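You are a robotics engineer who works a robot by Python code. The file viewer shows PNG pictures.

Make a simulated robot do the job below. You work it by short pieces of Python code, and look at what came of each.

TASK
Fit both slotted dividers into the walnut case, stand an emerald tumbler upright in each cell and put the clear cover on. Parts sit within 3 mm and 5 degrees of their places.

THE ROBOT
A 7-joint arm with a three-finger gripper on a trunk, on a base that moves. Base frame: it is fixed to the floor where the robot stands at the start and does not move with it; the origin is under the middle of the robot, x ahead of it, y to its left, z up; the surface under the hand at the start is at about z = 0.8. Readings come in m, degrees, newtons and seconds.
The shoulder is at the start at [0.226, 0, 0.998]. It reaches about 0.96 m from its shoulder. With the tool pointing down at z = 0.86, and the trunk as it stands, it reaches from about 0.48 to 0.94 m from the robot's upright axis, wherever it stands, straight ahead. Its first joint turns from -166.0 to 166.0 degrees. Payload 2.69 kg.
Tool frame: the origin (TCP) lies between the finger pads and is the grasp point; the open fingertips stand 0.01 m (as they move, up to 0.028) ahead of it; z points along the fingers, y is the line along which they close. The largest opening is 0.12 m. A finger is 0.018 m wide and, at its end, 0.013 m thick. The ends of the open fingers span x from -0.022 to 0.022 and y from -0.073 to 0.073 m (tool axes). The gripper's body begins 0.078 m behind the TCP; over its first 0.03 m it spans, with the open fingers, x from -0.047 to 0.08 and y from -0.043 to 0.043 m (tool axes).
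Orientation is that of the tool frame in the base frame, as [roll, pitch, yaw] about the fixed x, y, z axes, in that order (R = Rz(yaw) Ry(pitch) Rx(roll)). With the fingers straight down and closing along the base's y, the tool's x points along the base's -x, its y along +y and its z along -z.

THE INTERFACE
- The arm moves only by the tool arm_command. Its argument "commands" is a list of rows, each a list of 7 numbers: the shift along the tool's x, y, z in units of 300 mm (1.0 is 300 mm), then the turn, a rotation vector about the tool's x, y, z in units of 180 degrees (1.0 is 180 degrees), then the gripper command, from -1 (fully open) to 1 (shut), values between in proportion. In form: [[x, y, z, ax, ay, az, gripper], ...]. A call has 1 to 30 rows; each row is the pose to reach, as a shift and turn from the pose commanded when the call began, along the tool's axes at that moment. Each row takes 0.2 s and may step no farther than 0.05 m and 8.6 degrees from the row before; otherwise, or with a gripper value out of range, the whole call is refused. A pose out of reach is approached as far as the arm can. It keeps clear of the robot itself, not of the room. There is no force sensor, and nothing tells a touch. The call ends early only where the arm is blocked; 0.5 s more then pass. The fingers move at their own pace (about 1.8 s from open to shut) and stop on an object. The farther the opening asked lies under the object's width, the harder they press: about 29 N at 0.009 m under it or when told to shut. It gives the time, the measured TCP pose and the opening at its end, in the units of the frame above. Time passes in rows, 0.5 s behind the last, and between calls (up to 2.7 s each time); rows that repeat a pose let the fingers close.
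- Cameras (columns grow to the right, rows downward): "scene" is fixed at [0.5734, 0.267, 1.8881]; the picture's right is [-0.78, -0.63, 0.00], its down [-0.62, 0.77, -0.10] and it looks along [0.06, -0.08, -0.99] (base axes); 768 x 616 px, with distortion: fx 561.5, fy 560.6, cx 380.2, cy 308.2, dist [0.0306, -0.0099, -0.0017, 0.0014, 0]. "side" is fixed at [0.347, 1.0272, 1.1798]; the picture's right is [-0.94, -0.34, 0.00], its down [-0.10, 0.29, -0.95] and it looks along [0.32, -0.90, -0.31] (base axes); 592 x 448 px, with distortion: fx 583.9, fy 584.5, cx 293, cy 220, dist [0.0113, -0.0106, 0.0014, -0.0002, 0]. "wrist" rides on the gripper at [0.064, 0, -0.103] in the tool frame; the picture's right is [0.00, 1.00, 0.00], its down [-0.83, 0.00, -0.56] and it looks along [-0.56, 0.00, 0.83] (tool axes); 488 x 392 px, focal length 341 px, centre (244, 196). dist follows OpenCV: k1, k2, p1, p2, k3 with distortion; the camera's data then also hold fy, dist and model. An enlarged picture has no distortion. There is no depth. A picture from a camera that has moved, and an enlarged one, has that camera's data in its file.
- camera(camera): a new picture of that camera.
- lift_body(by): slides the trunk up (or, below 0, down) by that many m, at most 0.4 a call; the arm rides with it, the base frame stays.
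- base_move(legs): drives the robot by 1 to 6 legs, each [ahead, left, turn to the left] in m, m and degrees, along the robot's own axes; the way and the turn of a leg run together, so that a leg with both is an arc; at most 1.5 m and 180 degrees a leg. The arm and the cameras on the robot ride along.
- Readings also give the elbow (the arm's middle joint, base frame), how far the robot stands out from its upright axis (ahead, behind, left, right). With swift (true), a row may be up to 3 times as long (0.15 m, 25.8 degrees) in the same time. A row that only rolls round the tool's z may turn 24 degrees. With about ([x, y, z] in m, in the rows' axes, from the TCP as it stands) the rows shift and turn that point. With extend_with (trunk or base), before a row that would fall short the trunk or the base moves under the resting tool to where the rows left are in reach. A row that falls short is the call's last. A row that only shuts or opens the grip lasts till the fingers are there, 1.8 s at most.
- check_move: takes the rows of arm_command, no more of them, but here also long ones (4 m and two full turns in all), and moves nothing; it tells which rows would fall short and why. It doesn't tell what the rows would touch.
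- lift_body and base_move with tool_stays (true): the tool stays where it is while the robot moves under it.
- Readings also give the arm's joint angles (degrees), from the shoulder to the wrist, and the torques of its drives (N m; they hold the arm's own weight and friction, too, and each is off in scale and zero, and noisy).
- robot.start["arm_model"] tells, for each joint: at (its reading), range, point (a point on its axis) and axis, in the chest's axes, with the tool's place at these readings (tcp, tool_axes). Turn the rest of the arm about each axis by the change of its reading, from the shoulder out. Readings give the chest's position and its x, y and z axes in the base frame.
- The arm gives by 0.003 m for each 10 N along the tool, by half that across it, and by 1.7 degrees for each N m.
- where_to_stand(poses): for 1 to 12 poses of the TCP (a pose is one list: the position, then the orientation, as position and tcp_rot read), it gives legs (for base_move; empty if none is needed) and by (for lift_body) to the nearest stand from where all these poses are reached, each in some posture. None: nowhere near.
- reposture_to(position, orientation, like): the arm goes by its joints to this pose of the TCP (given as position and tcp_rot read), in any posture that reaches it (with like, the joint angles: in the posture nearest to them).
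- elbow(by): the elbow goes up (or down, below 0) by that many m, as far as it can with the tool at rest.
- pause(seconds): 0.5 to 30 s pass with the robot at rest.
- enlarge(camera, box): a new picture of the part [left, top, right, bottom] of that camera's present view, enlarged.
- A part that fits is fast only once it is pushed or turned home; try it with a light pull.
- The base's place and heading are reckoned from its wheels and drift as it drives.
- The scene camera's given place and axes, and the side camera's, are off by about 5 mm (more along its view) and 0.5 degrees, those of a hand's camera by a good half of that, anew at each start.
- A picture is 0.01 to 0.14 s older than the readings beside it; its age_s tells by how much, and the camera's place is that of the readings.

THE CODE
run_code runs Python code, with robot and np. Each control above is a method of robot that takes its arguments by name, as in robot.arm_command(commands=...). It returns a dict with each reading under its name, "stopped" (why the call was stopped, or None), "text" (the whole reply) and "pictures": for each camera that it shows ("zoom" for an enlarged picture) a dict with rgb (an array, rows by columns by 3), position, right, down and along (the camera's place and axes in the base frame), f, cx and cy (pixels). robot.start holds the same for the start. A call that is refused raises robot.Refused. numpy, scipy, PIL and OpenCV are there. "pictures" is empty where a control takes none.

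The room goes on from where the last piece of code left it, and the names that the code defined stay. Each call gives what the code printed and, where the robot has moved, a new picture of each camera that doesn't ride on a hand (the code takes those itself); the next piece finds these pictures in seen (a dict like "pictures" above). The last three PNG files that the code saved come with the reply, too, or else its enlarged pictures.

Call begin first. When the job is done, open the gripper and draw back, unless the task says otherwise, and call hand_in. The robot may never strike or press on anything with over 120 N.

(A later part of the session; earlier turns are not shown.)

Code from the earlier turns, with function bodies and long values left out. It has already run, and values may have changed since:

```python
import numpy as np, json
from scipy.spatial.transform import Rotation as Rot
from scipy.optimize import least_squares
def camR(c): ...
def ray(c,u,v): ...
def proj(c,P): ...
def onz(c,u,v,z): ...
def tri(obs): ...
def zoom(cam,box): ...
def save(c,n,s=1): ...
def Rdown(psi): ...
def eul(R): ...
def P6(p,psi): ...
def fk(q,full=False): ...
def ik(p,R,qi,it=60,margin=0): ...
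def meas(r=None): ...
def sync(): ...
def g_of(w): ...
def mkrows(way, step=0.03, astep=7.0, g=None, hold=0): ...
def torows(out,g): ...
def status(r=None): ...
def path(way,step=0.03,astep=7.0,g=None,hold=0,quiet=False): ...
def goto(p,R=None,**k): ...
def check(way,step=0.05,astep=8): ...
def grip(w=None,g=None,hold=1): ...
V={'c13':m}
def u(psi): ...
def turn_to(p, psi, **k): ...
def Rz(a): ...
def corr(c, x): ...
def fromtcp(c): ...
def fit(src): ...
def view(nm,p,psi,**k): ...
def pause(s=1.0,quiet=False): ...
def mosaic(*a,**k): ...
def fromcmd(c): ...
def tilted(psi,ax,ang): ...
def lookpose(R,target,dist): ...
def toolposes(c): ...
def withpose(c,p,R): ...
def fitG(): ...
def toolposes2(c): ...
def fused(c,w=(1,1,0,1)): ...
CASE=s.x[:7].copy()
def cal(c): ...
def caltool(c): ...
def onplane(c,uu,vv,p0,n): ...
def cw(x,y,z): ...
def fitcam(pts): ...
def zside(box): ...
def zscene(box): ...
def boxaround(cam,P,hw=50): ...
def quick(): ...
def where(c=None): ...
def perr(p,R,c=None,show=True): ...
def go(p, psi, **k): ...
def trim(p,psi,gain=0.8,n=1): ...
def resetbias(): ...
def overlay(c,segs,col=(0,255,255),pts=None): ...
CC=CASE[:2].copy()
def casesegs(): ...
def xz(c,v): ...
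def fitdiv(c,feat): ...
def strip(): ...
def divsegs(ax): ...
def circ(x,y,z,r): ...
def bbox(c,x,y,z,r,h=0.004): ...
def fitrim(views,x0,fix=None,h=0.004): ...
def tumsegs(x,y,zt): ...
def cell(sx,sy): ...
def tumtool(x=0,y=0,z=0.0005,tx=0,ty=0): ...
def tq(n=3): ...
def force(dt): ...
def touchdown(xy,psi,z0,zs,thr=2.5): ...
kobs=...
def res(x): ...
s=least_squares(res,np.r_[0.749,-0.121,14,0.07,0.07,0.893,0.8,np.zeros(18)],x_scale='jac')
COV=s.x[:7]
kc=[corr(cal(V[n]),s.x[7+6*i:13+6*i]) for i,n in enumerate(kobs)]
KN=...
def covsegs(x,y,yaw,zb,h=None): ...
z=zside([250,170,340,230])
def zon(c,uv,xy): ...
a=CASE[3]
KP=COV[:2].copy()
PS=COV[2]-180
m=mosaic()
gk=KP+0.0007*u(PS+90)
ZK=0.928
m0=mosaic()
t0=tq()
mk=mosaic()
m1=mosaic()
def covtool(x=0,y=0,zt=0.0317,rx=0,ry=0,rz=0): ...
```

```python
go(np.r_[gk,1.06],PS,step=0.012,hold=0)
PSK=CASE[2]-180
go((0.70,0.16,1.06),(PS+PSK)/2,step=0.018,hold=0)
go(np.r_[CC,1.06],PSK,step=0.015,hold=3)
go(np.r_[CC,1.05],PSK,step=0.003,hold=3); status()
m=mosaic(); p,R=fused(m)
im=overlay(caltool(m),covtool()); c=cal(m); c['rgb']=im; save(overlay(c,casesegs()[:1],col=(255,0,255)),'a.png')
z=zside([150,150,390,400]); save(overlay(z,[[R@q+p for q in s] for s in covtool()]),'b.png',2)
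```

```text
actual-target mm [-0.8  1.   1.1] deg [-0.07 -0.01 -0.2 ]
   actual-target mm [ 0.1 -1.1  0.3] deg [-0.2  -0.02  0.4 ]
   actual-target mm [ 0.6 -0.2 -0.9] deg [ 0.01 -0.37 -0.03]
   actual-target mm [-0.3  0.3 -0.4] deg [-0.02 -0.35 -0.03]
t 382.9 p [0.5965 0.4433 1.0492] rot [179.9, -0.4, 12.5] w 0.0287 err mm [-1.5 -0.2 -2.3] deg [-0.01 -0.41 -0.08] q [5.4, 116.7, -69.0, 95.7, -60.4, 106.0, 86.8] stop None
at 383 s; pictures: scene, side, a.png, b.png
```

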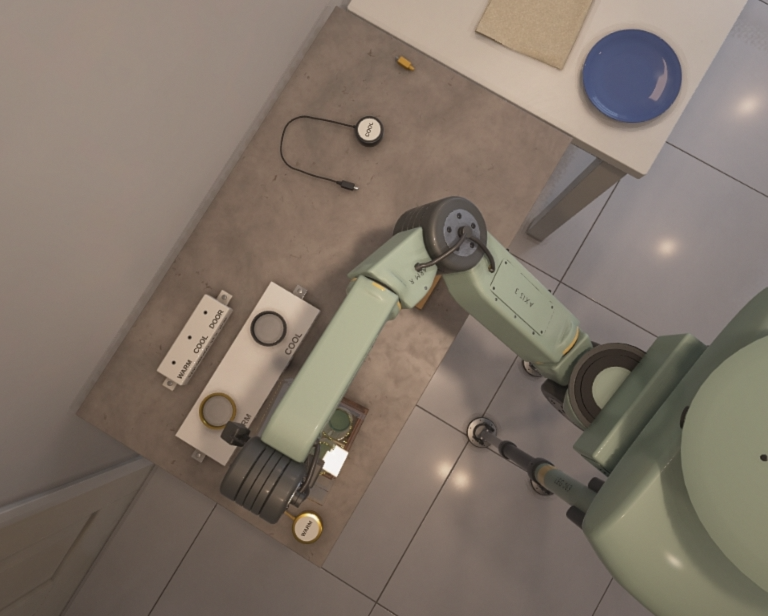

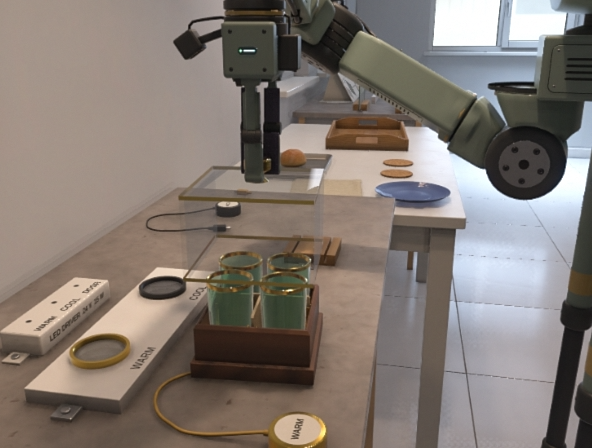

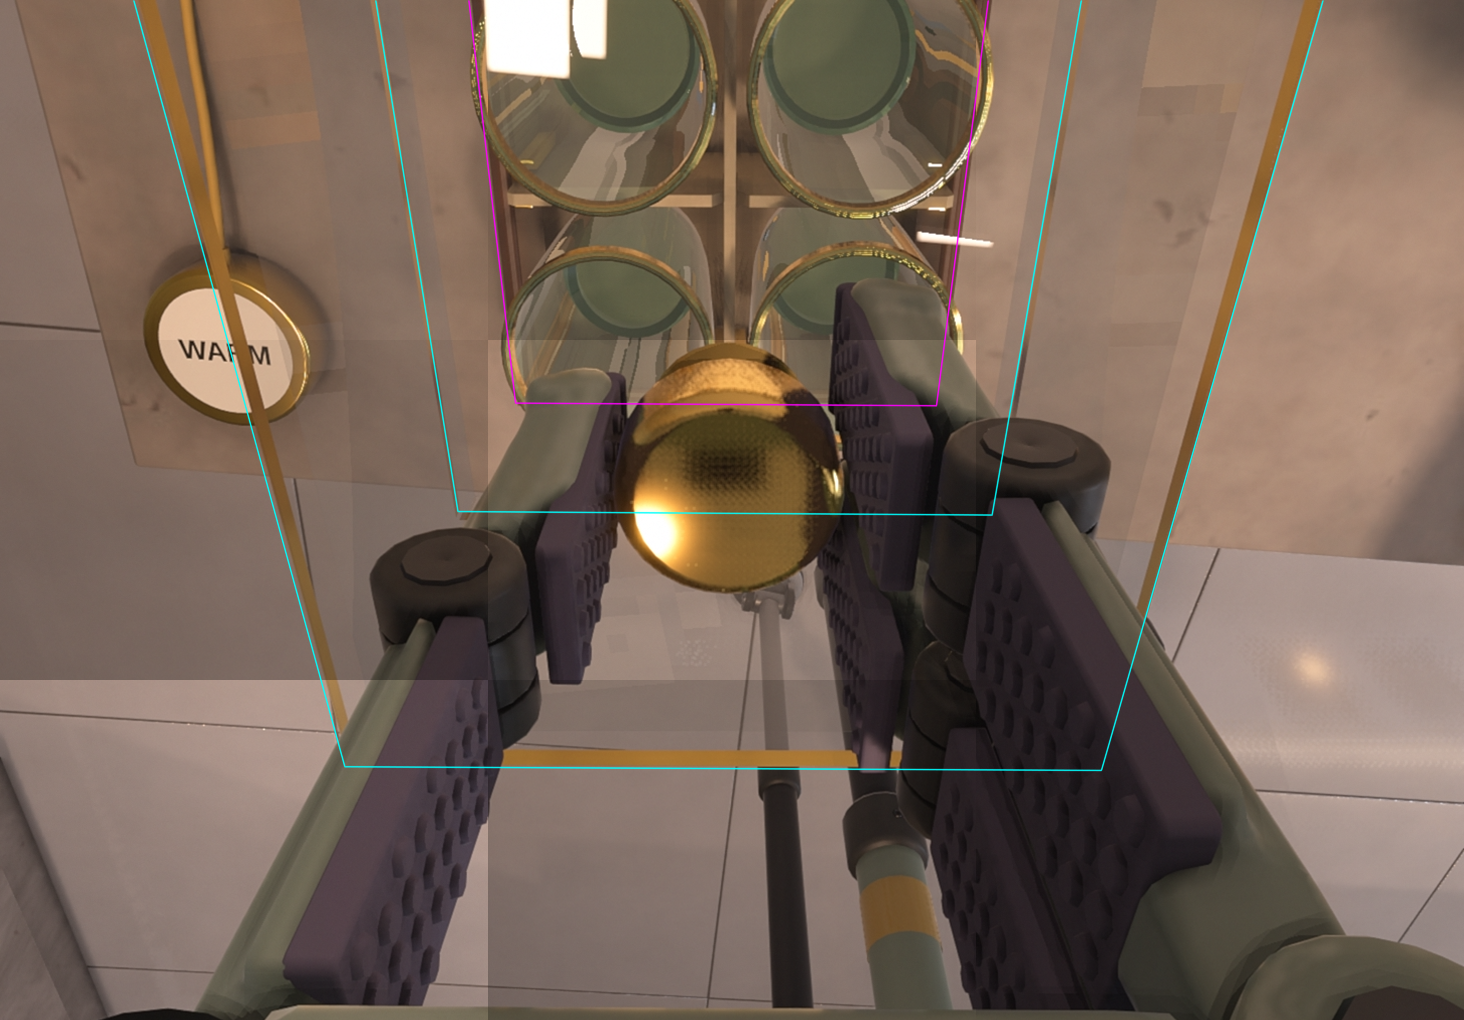

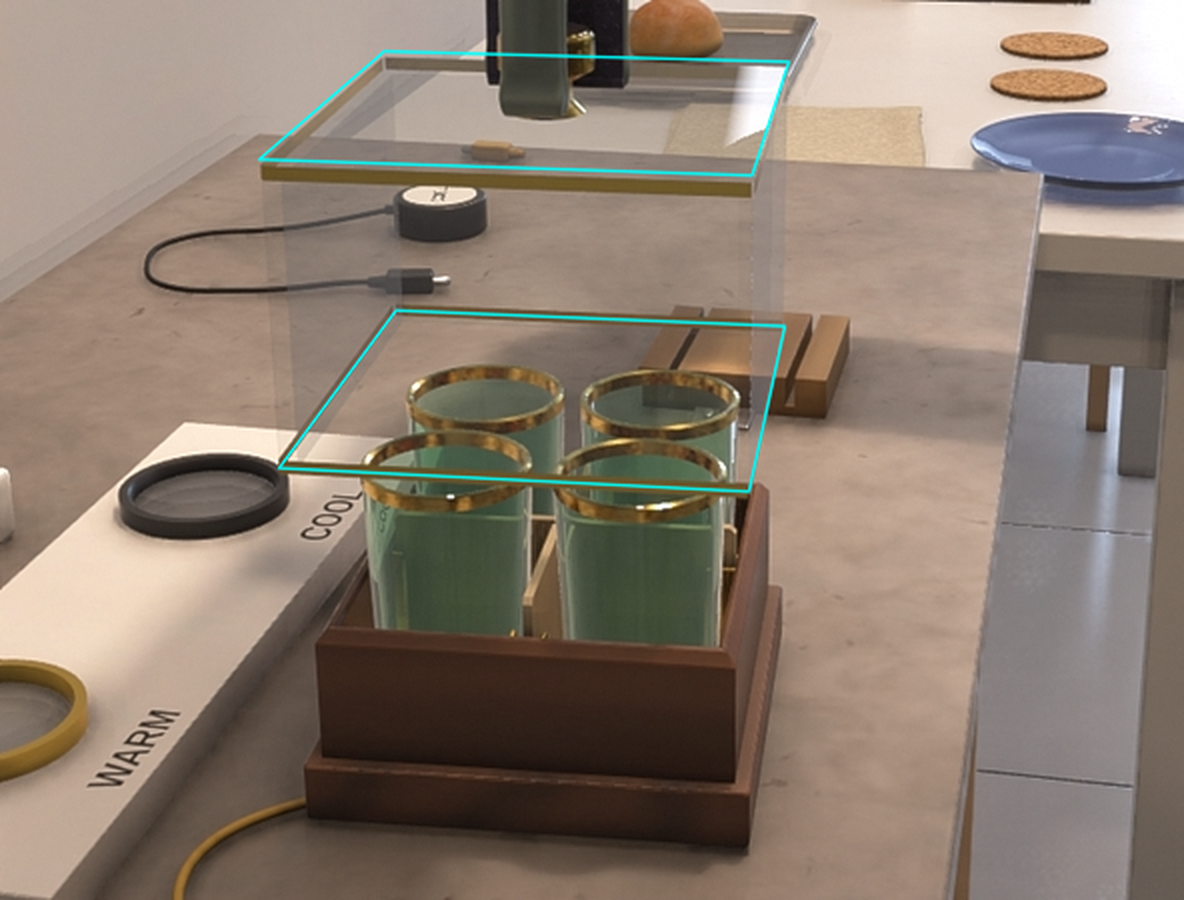

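```python
trim(np.r_[CC,1.05],PSK,gain=0.6)
go(np.r_[CC,0.997],PSK,step=0.003,hold=3); status()
m=mosaic(); p,R=fused(m)
print('bottom centre in case frame',Rz(-CASE[2])@(p+R@[0,0,0.127]-np.r_[CC,0]))
im=overlay(caltool(m),covtool()); c=cal(m); c['rgb']=im; save(overlay(c,casesegs()[:1],col=(255,0,255)),'a.png')
z=zside([175,270,335,391]); save(z,'b.png',2.5)
```

```text
actual-target mm [-0.8 -0.2 -0.2] deg [-0.34  0.08  0.02]
   actual-target mm [0.2 1.3 1. ] deg [-0.35  0.1   0.01]
t 387.9 p [0.5986 0.4449 0.9979] rot [179.7, 0.1, 12.6] w 0.0287 err mm [ 0.4  1.6 -0.8] deg [-0.33 -0.18  0.  ] q [6.4, 113.2, -72.7, 101.2, -63.2, 101.4, 88.3] stop None
bottom centre in case frame [0.0001 0.0006 0.871 ]
at 388 s; pictures: scene, side, a.png, b.png
```

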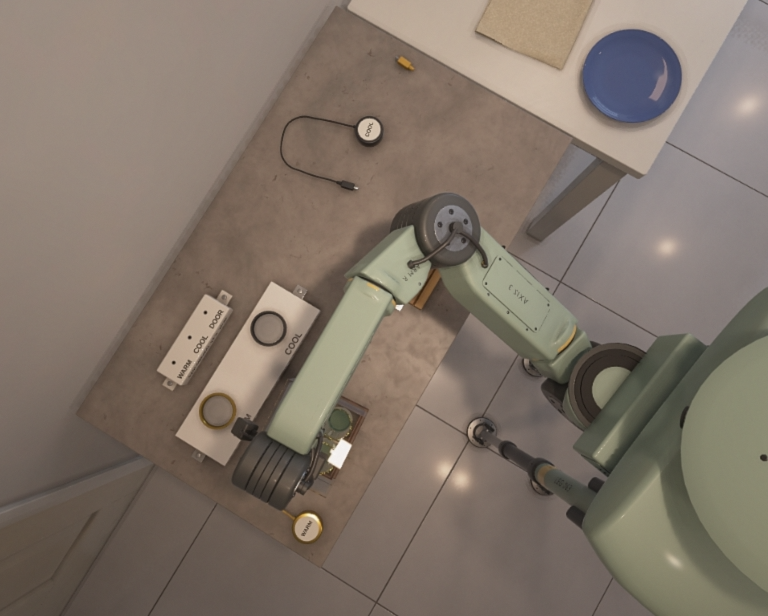

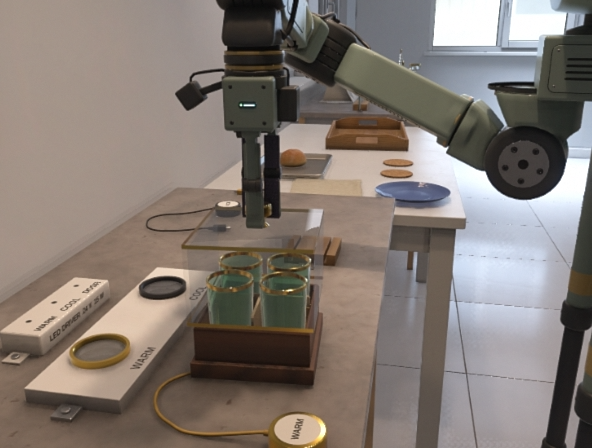

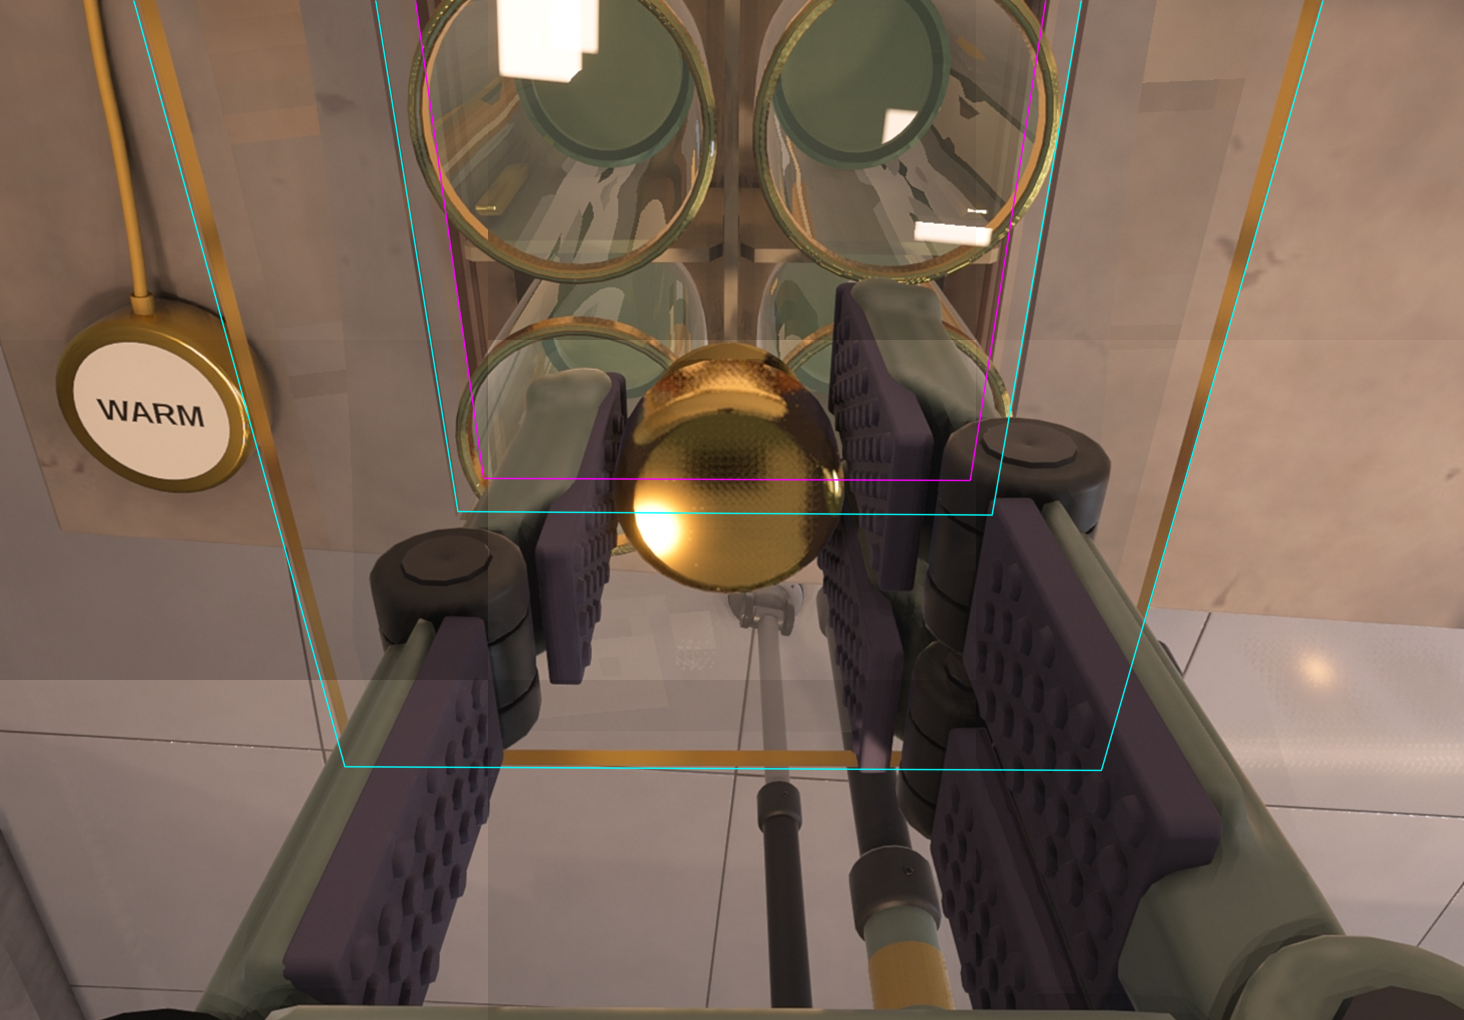

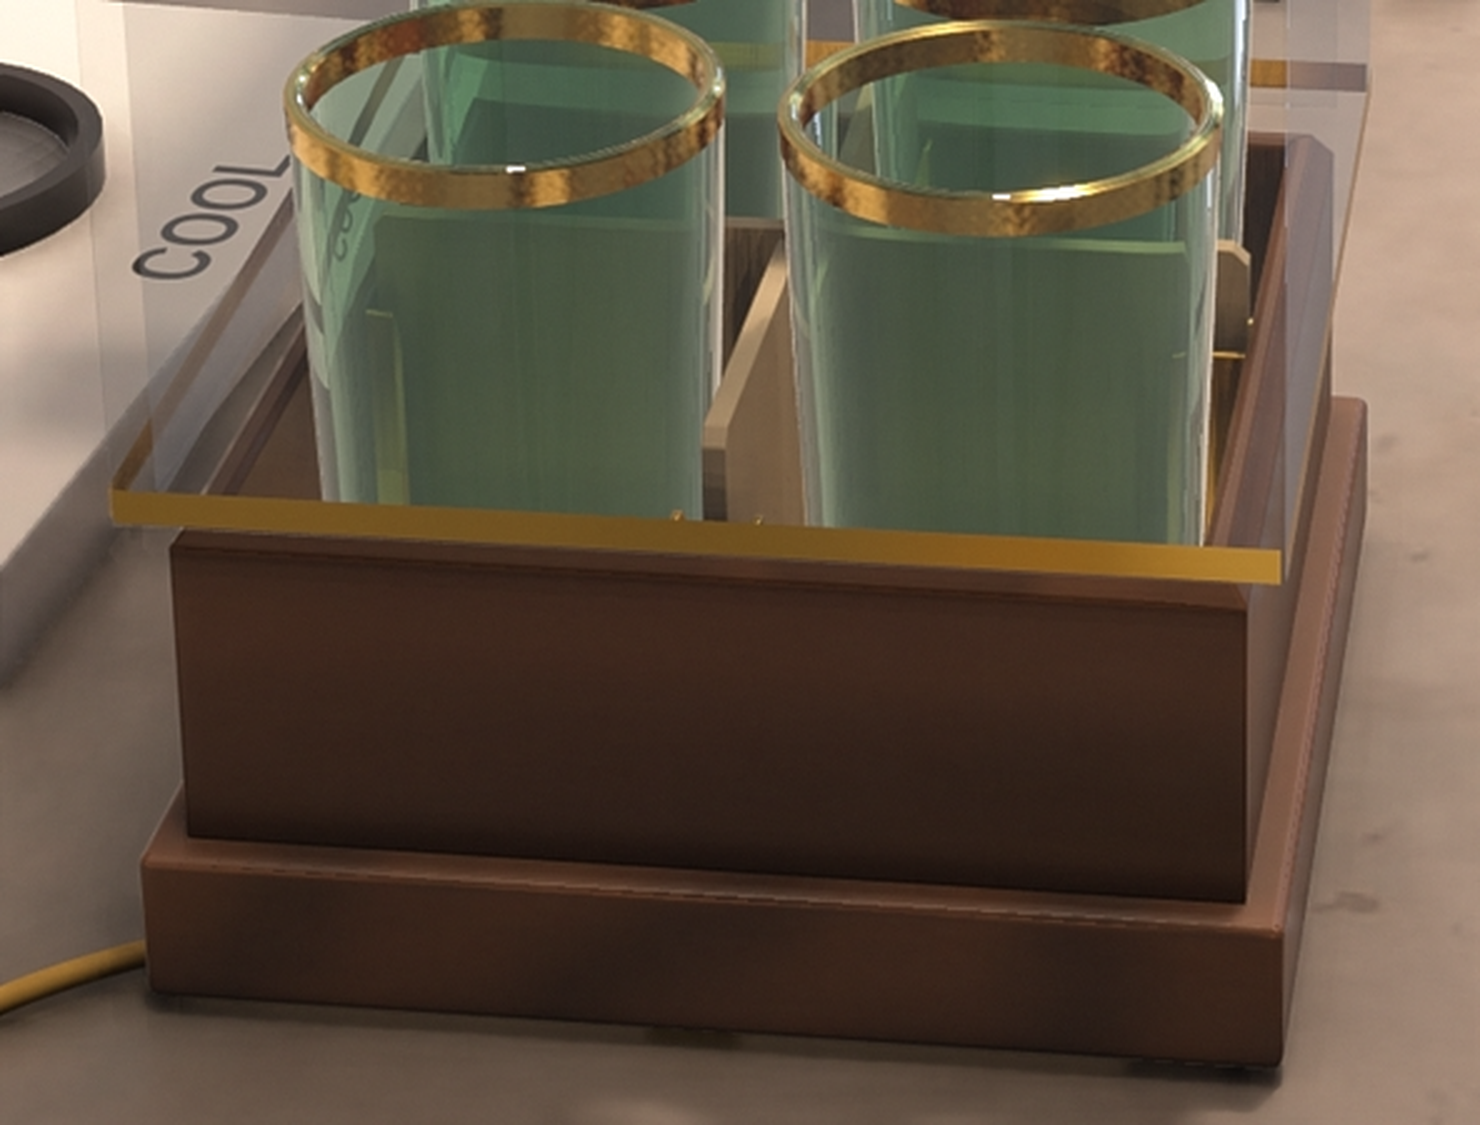

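```python
a=CASE[3]; h=0.0702
print(proj(z,[cw(a,a,CASE[4]),cw(-a,a,CASE[4]),cw(h,h,0.871),cw(-h,h,0.871)])*2.5)
ck=CC-0.0005*u(CASE[2]+90)
go(np.r_[ck,0.995],PSK,step=0.001,hold=2); t0=tq()
zs_=[]
for zt in (0.989,0.984,0.975,0.965):
    e,_=go(np.r_[ck,zt],PSK,step=0.0015,hold=2); F=force(tq()-t0); print(zt,F.round(1))
    if F[2]>2.5 or e[2]>0.002: break
z=zside([175,270,335,391]); save(z,'b.png',2.5)
m=mosaic(); im=overlay(caltool(m),covtool()); c=cal(m); c['rgb']=im; save(overlay(c,casesegs()[:1],col=(255,0,255)),'a.png')
```

```text
[[ 168.6055  548.4919]
 [1246.3362  607.175 ]
 [ 111.3303  495.3497]
 [1285.0581  557.9258]]
   actual-target mm [-0.1 -0.5 -0.4] deg [-0.3   0.1   0.04]
   actual-target mm [0.4 0.5 1. ] deg [-0.27  0.08 -0.01]
0.989 [-0.5  0.6 -0.4]
   actual-target mm [1.1 0.8 0.2] deg [-0.31  0.05  0.01]
0.984 [-0.1 -0.  -1. ]
   actual-target mm [ 0.6  0.1 -0.5] deg [-0.22  0.05 -0.01]
0.975 [ 0.   0.7 -0.7]
   actual-target mm [ 0.  -0.  -0.5] deg [-0.29  0.11  0.01]
0.965 [-0.3  0.4 -0.4]
at 400 s; pictures: scene, side, b.png, a.png
```

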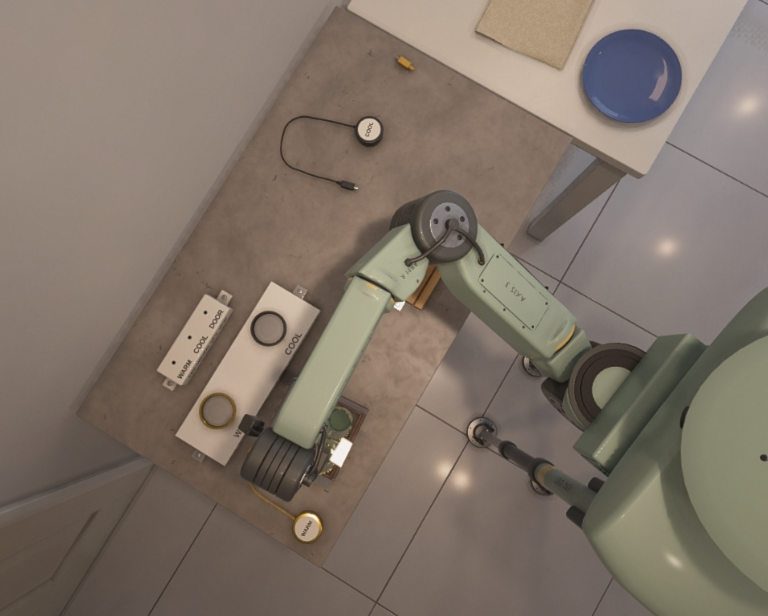

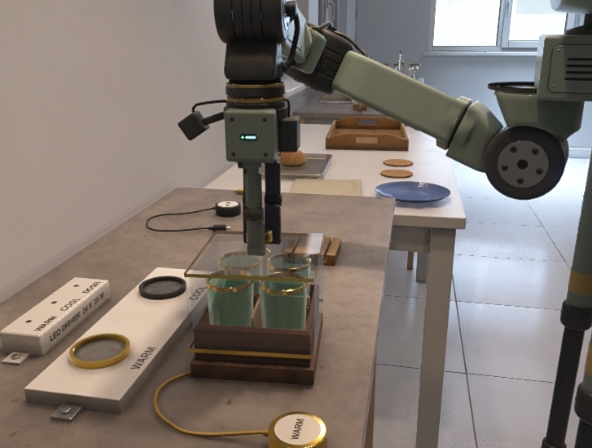

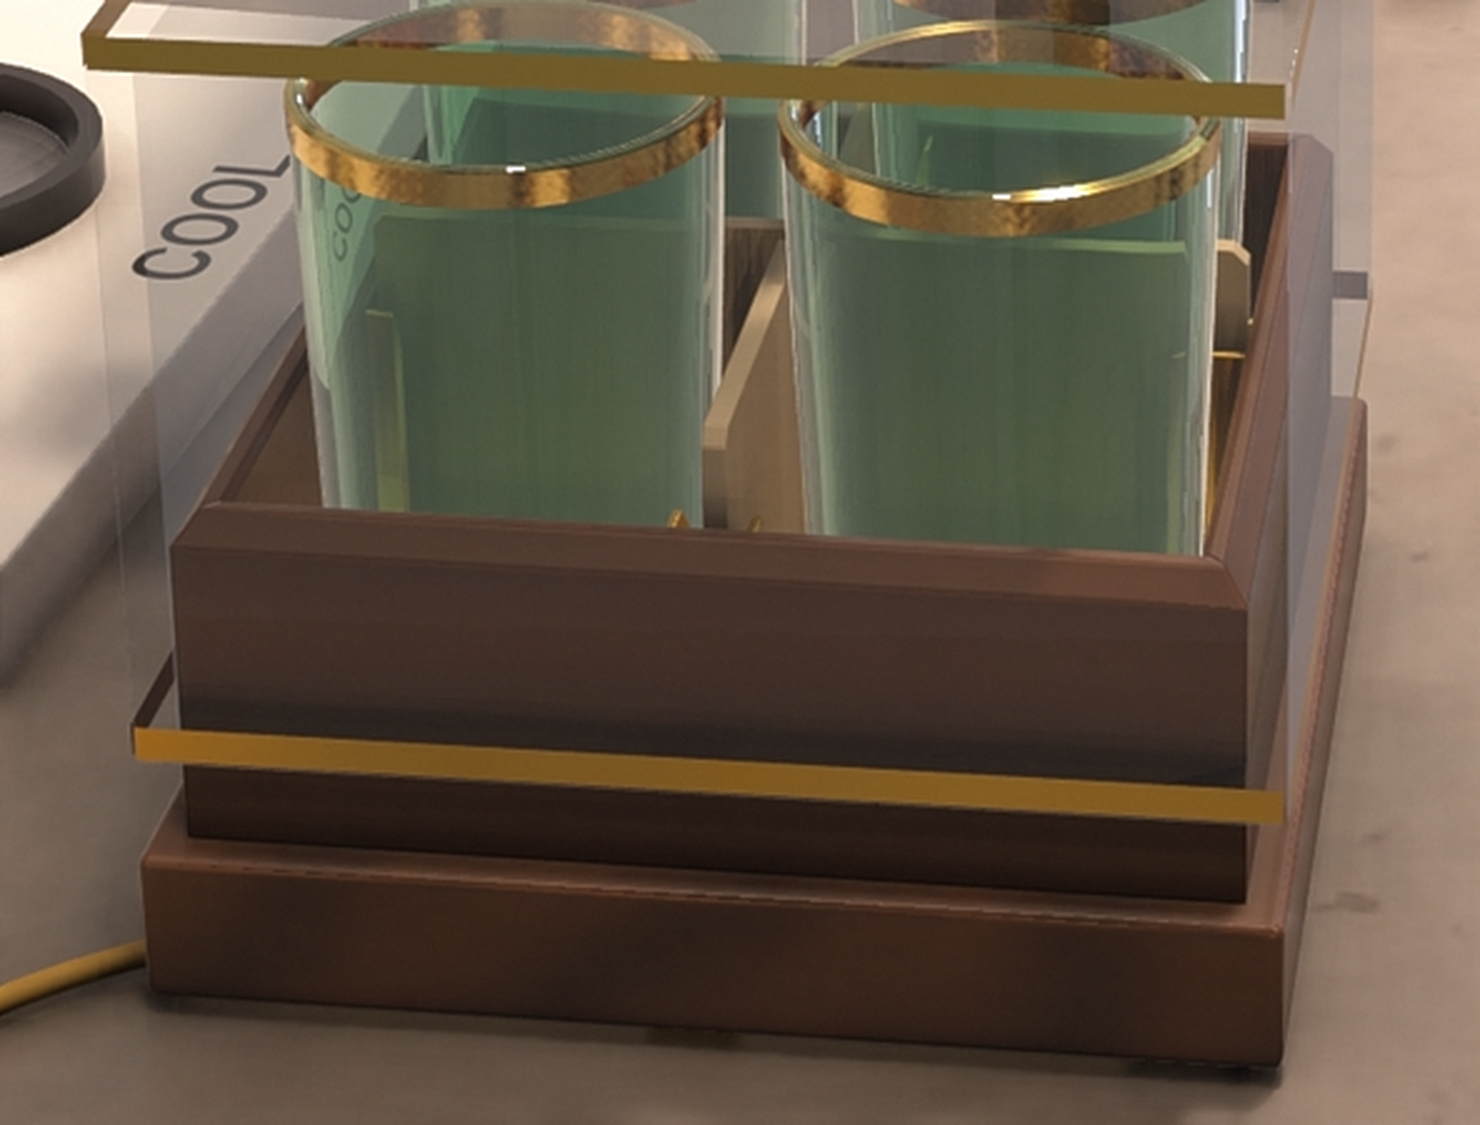

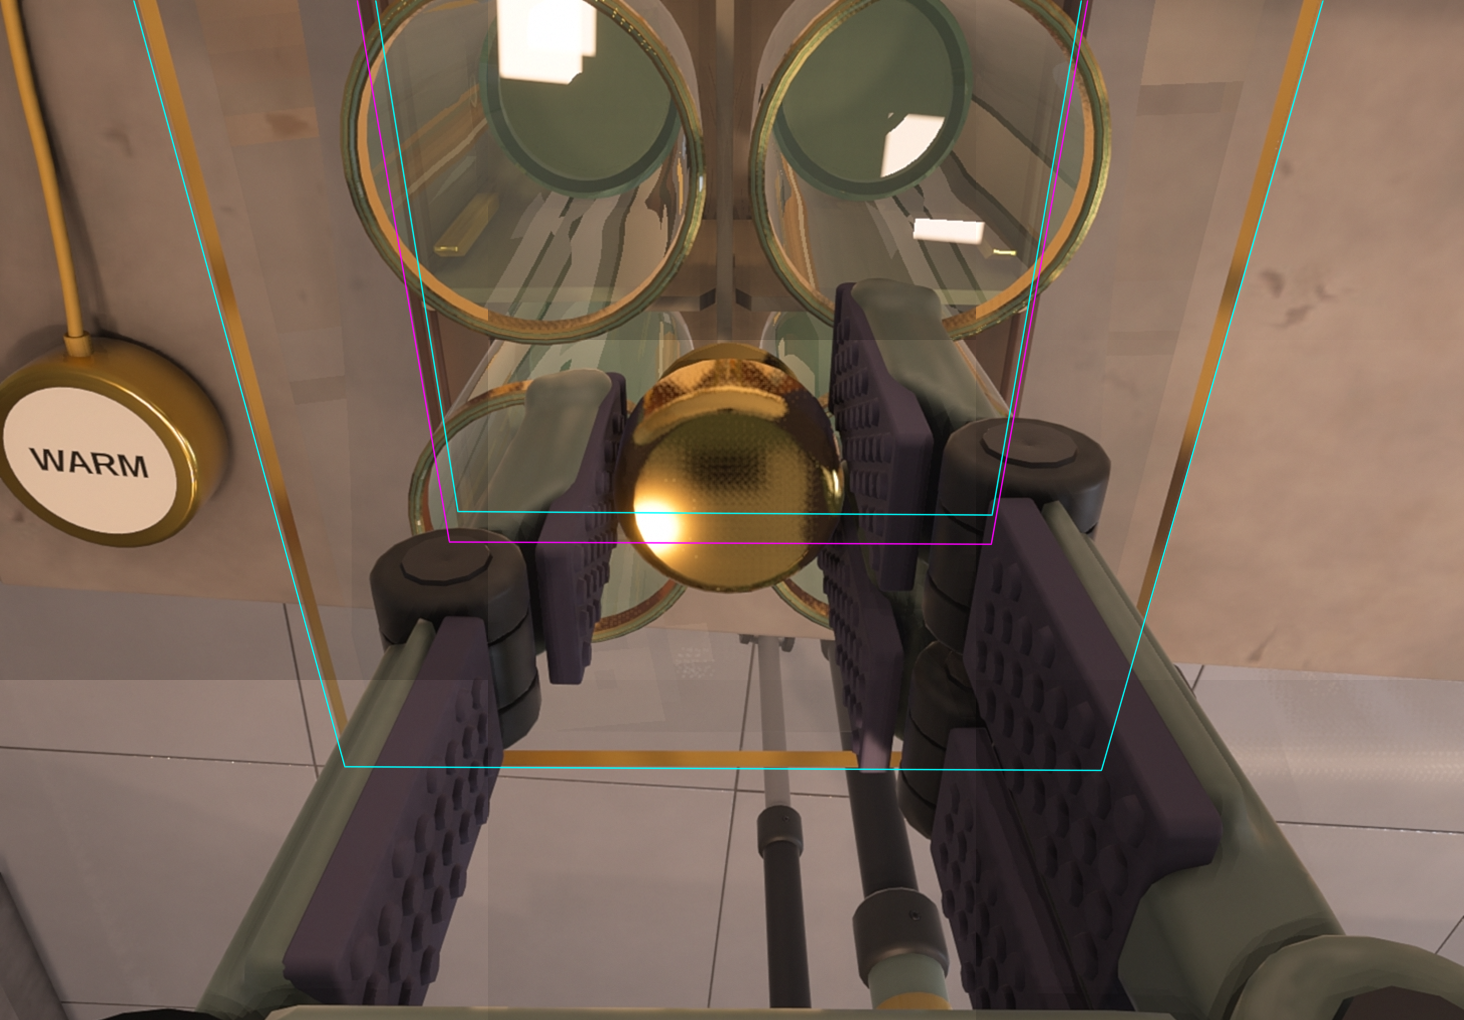

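```python
ck=ck+0.0007*u(CASE[2]+90)
zz=touchdown(ck,PSK,0.956,[0.953,0.9515,0.950,0.949,0.948,0.947,0.946],thr=6.0)
z=zside([175,270,335,391]); save(z,'b.png',2.5)
m=mosaic(); im=overlay(caltool(m),covtool()); c=cal(m); c['rgb']=im; save(overlay(c,casesegs()[:1],col=(255,0,255)),'a.png')
```

```text
actual-target mm [ 1.1 -0.7  0.1] deg [-0.26  0.04  0.01]
   actual-target mm [-0.4 -0.6  0.1] deg [-0.21  0.03  0.  ]
0.953 F [-0.2  1.1  0.3]
   actual-target mm [-0.3  1.   0.3] deg [-0.27  0.01 -0.01]
0.9515 F [-0.1  0.4  0.5]
   actual-target mm [-0.2  0.8  1.5] deg [-0.18  0.03 -0.01]
0.95 F [-0.3 -0.5  2.8]
   actual-target mm [-1.   0.7  2.5] deg [-0.18  0.05  0.02]
0.949 F [0.4 0.4 5.3]
   actual-target mm [-1.   0.7  3.5] deg [-0.18  0.05  0.02]
0.948 F [0.8 0.4 4.7]
   actual-target mm [-0.8  0.8  4.6] deg [-0.17  0.06 -0.01]
0.947 F [1.  0.5 6.6]
at 413 s; pictures: scene, side, b.png, a.png
```

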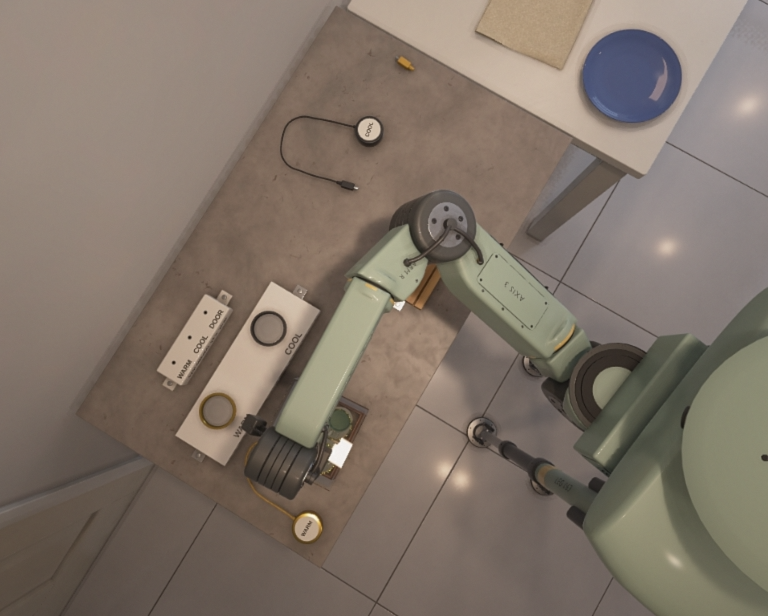

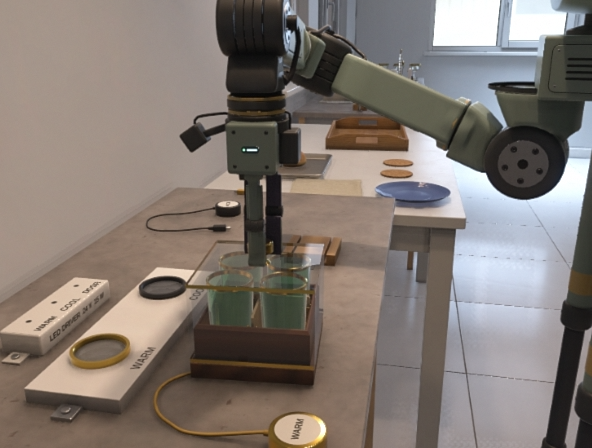

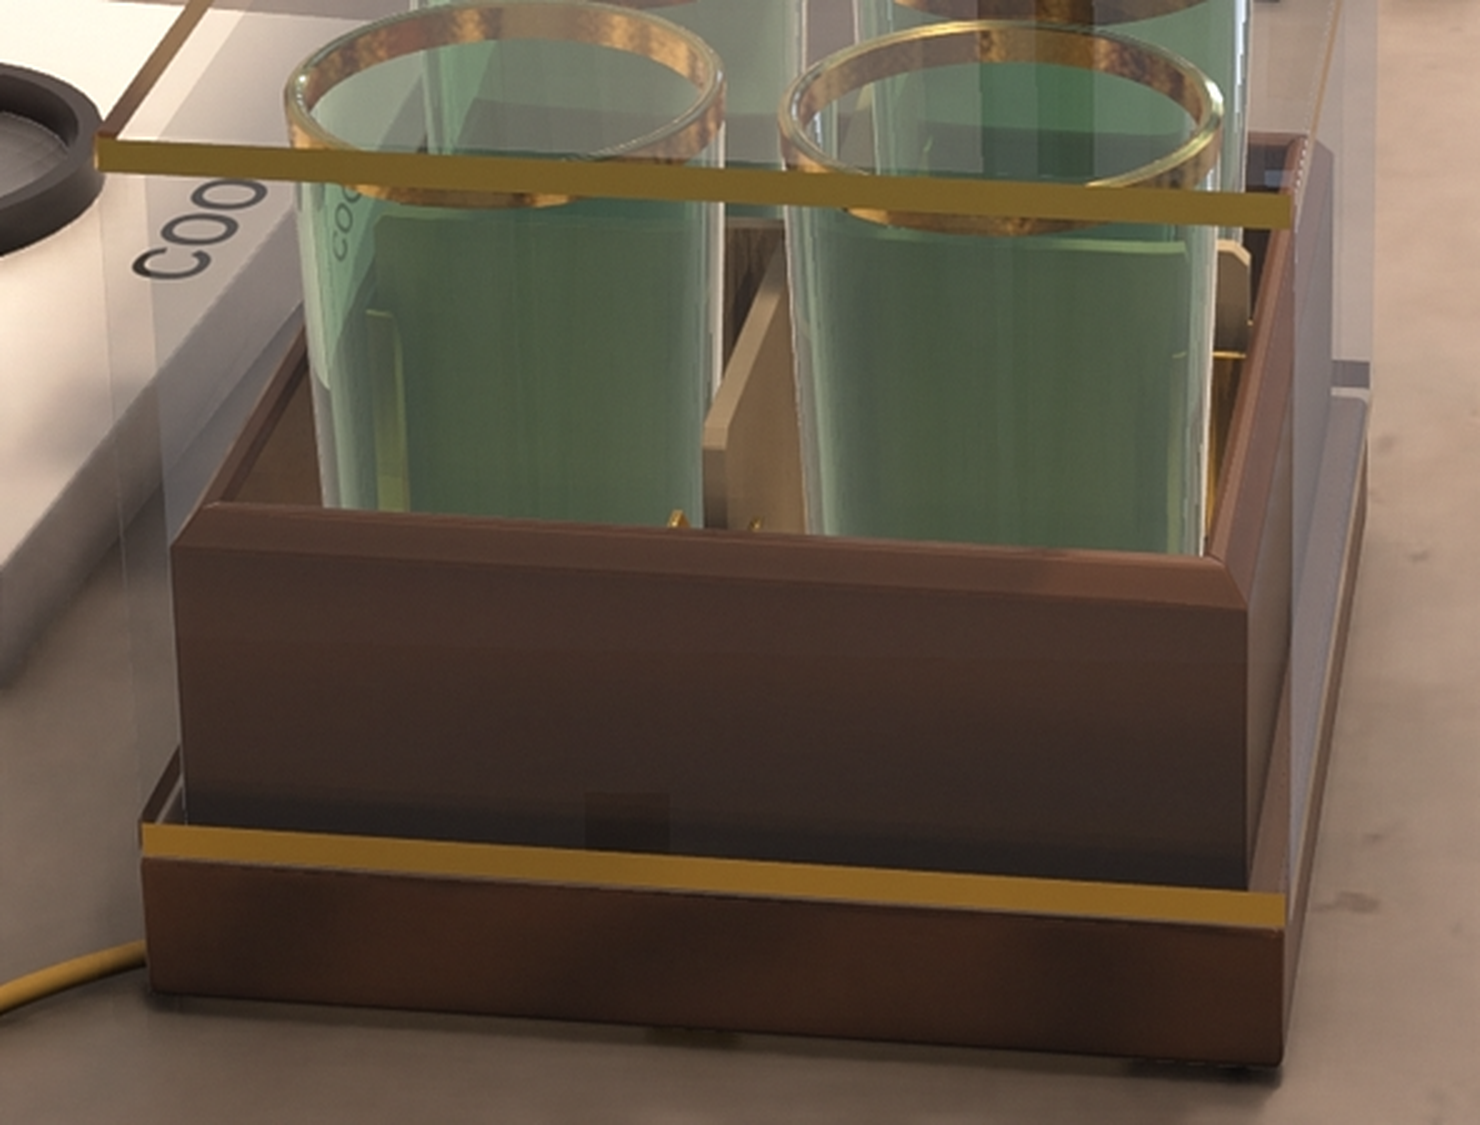

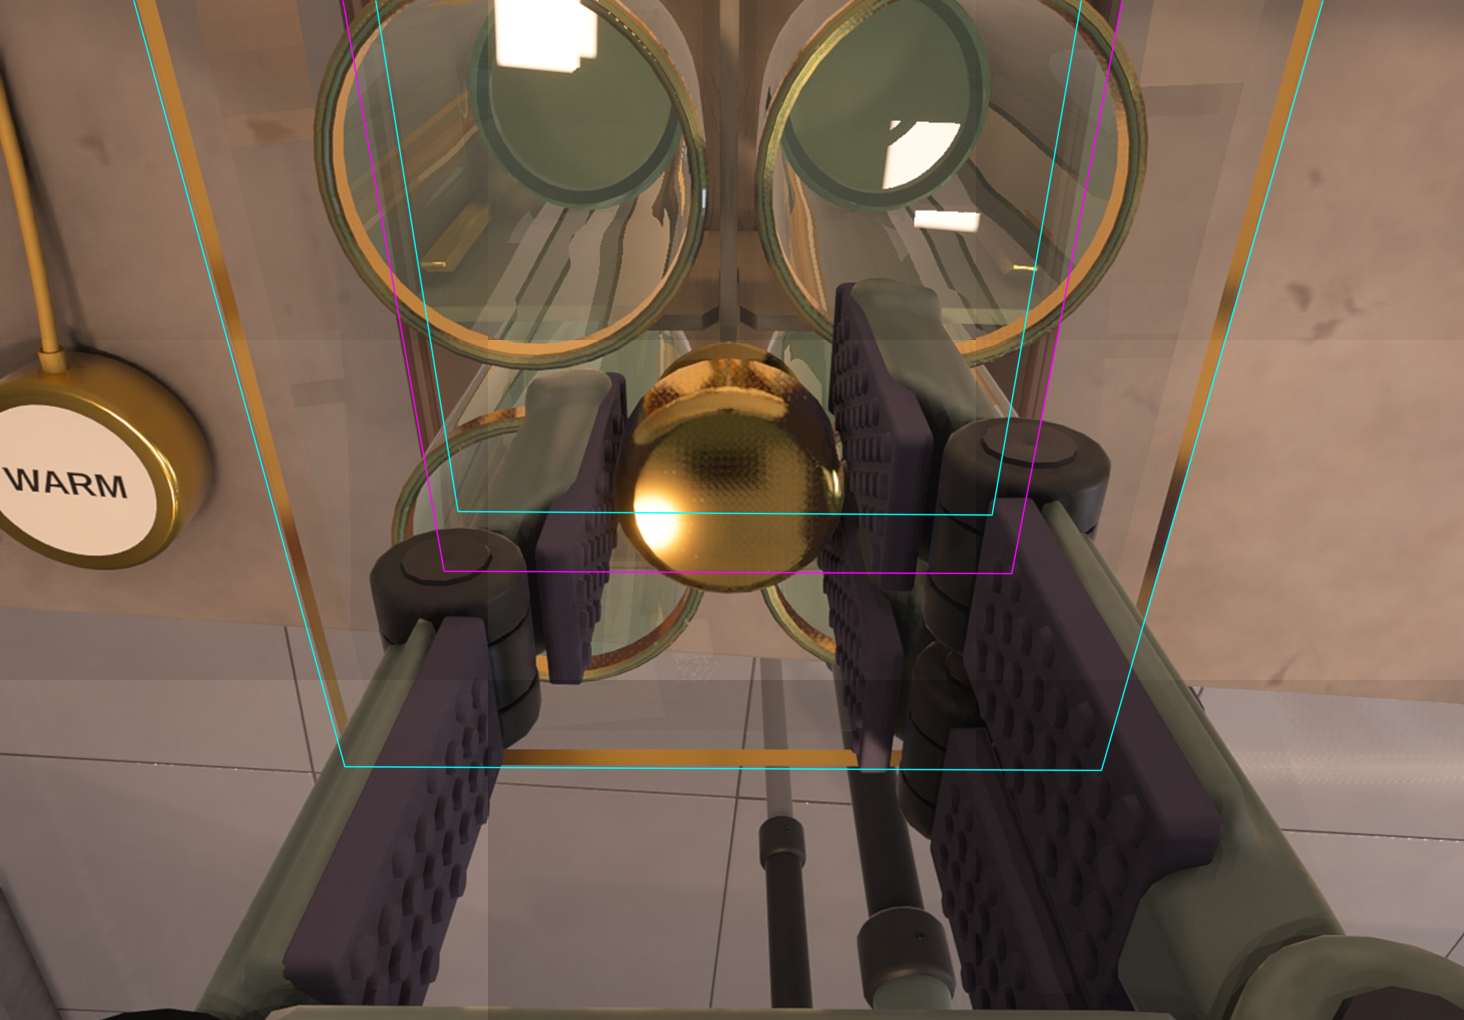

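```python
go(np.r_[ck,0.9505],PSK,step=0.001,hold=1)
grip(0.055,hold=2)
go(np.r_[ck,0.99],PSK,step=0.004,hold=0)
go(np.r_[ck,1.02],PSK,step=0.01)
grip(0.12)
resetbias()
view('z1',np.r_[CC-0.10*u(-167.5),1.01],-167.5)
view('z2',np.r_[CC-0.10*u(-77.5),1.01],-77.5)
view('z3',np.r_[CC-0.09*u(12.5),1.01],12.5)
for n,fn in (('z1','a.png'),('z2','b.png'),('z3','c.png')):
    save(overlay(cal(V[n]),covsegs(CC[0],CC[1],CASE[2],0.8228)),fn)
```

```text
actual-target mm [0.1 0.1 0.4] deg [-0.21  0.08  0.05]
t 415.2 p [0.5981 0.4444 0.9505] rot [179.8, 0.1, 12.6] w 0.0551 err mm [-0.1  0.9 -1.7] deg [-0.23 -0.16  0.  ] q [7.5, 110.3, -76.2, 105.9, -66.4, 97.1, 89.6] stop None
   actual-target mm [-0.3  0.4 -0.9] deg [-0.13  0.14  0.1 ]
   actual-target mm [ 0.5 -0.5 -0.2] deg [-0.19  0.17  0.1 ]
t 420.0 p [0.5988 0.4426 1.0198] rot [179.8, 0.2, 12.7] w 0.1195 err mm [ 0.6 -0.9 -1.9] deg [-0.25 -0.06  0.1 ] q [6.2, 114.4, -70.9, 99.1, -61.9, 103.4, 87.6] stop None
t 421.3 p [0.696  0.4637 1.008 ] rot [179.8, 0.4, 12.6] w 0.1195 err mm [ 0.3 -1.4 -2. ] deg [-0.28  0.35  0.1 ] q [1.7, 112.2, -77.6, 82.1, -68.7, 104.7, 72.8] stop None
t 424.6 p [0.5758 0.5408 1.008 ] rot [179.8, 0.1, 102.3] w 0.1195 err mm [-0.6 -0.3 -2. ] deg [-0.05 -0.22 -0.2 ] q [-12.1, 109.7, -73.3, 86.5, -70.7, 107.1, 1.7] stop None
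t 427.9 p [0.5092 0.4251 1.0069] rot [180.0, 0.2, -167.6] w 0.1195 err mm [-1.   1.1 -3.1] deg [ 0.04 -0.2  -0.1 ] q [4.0, 109.2, -62.8, 113.3, -60.9, 105.5, -74.6] stop None
at 428 s; pictures: scene, side, a.png, b.png, c.png
```

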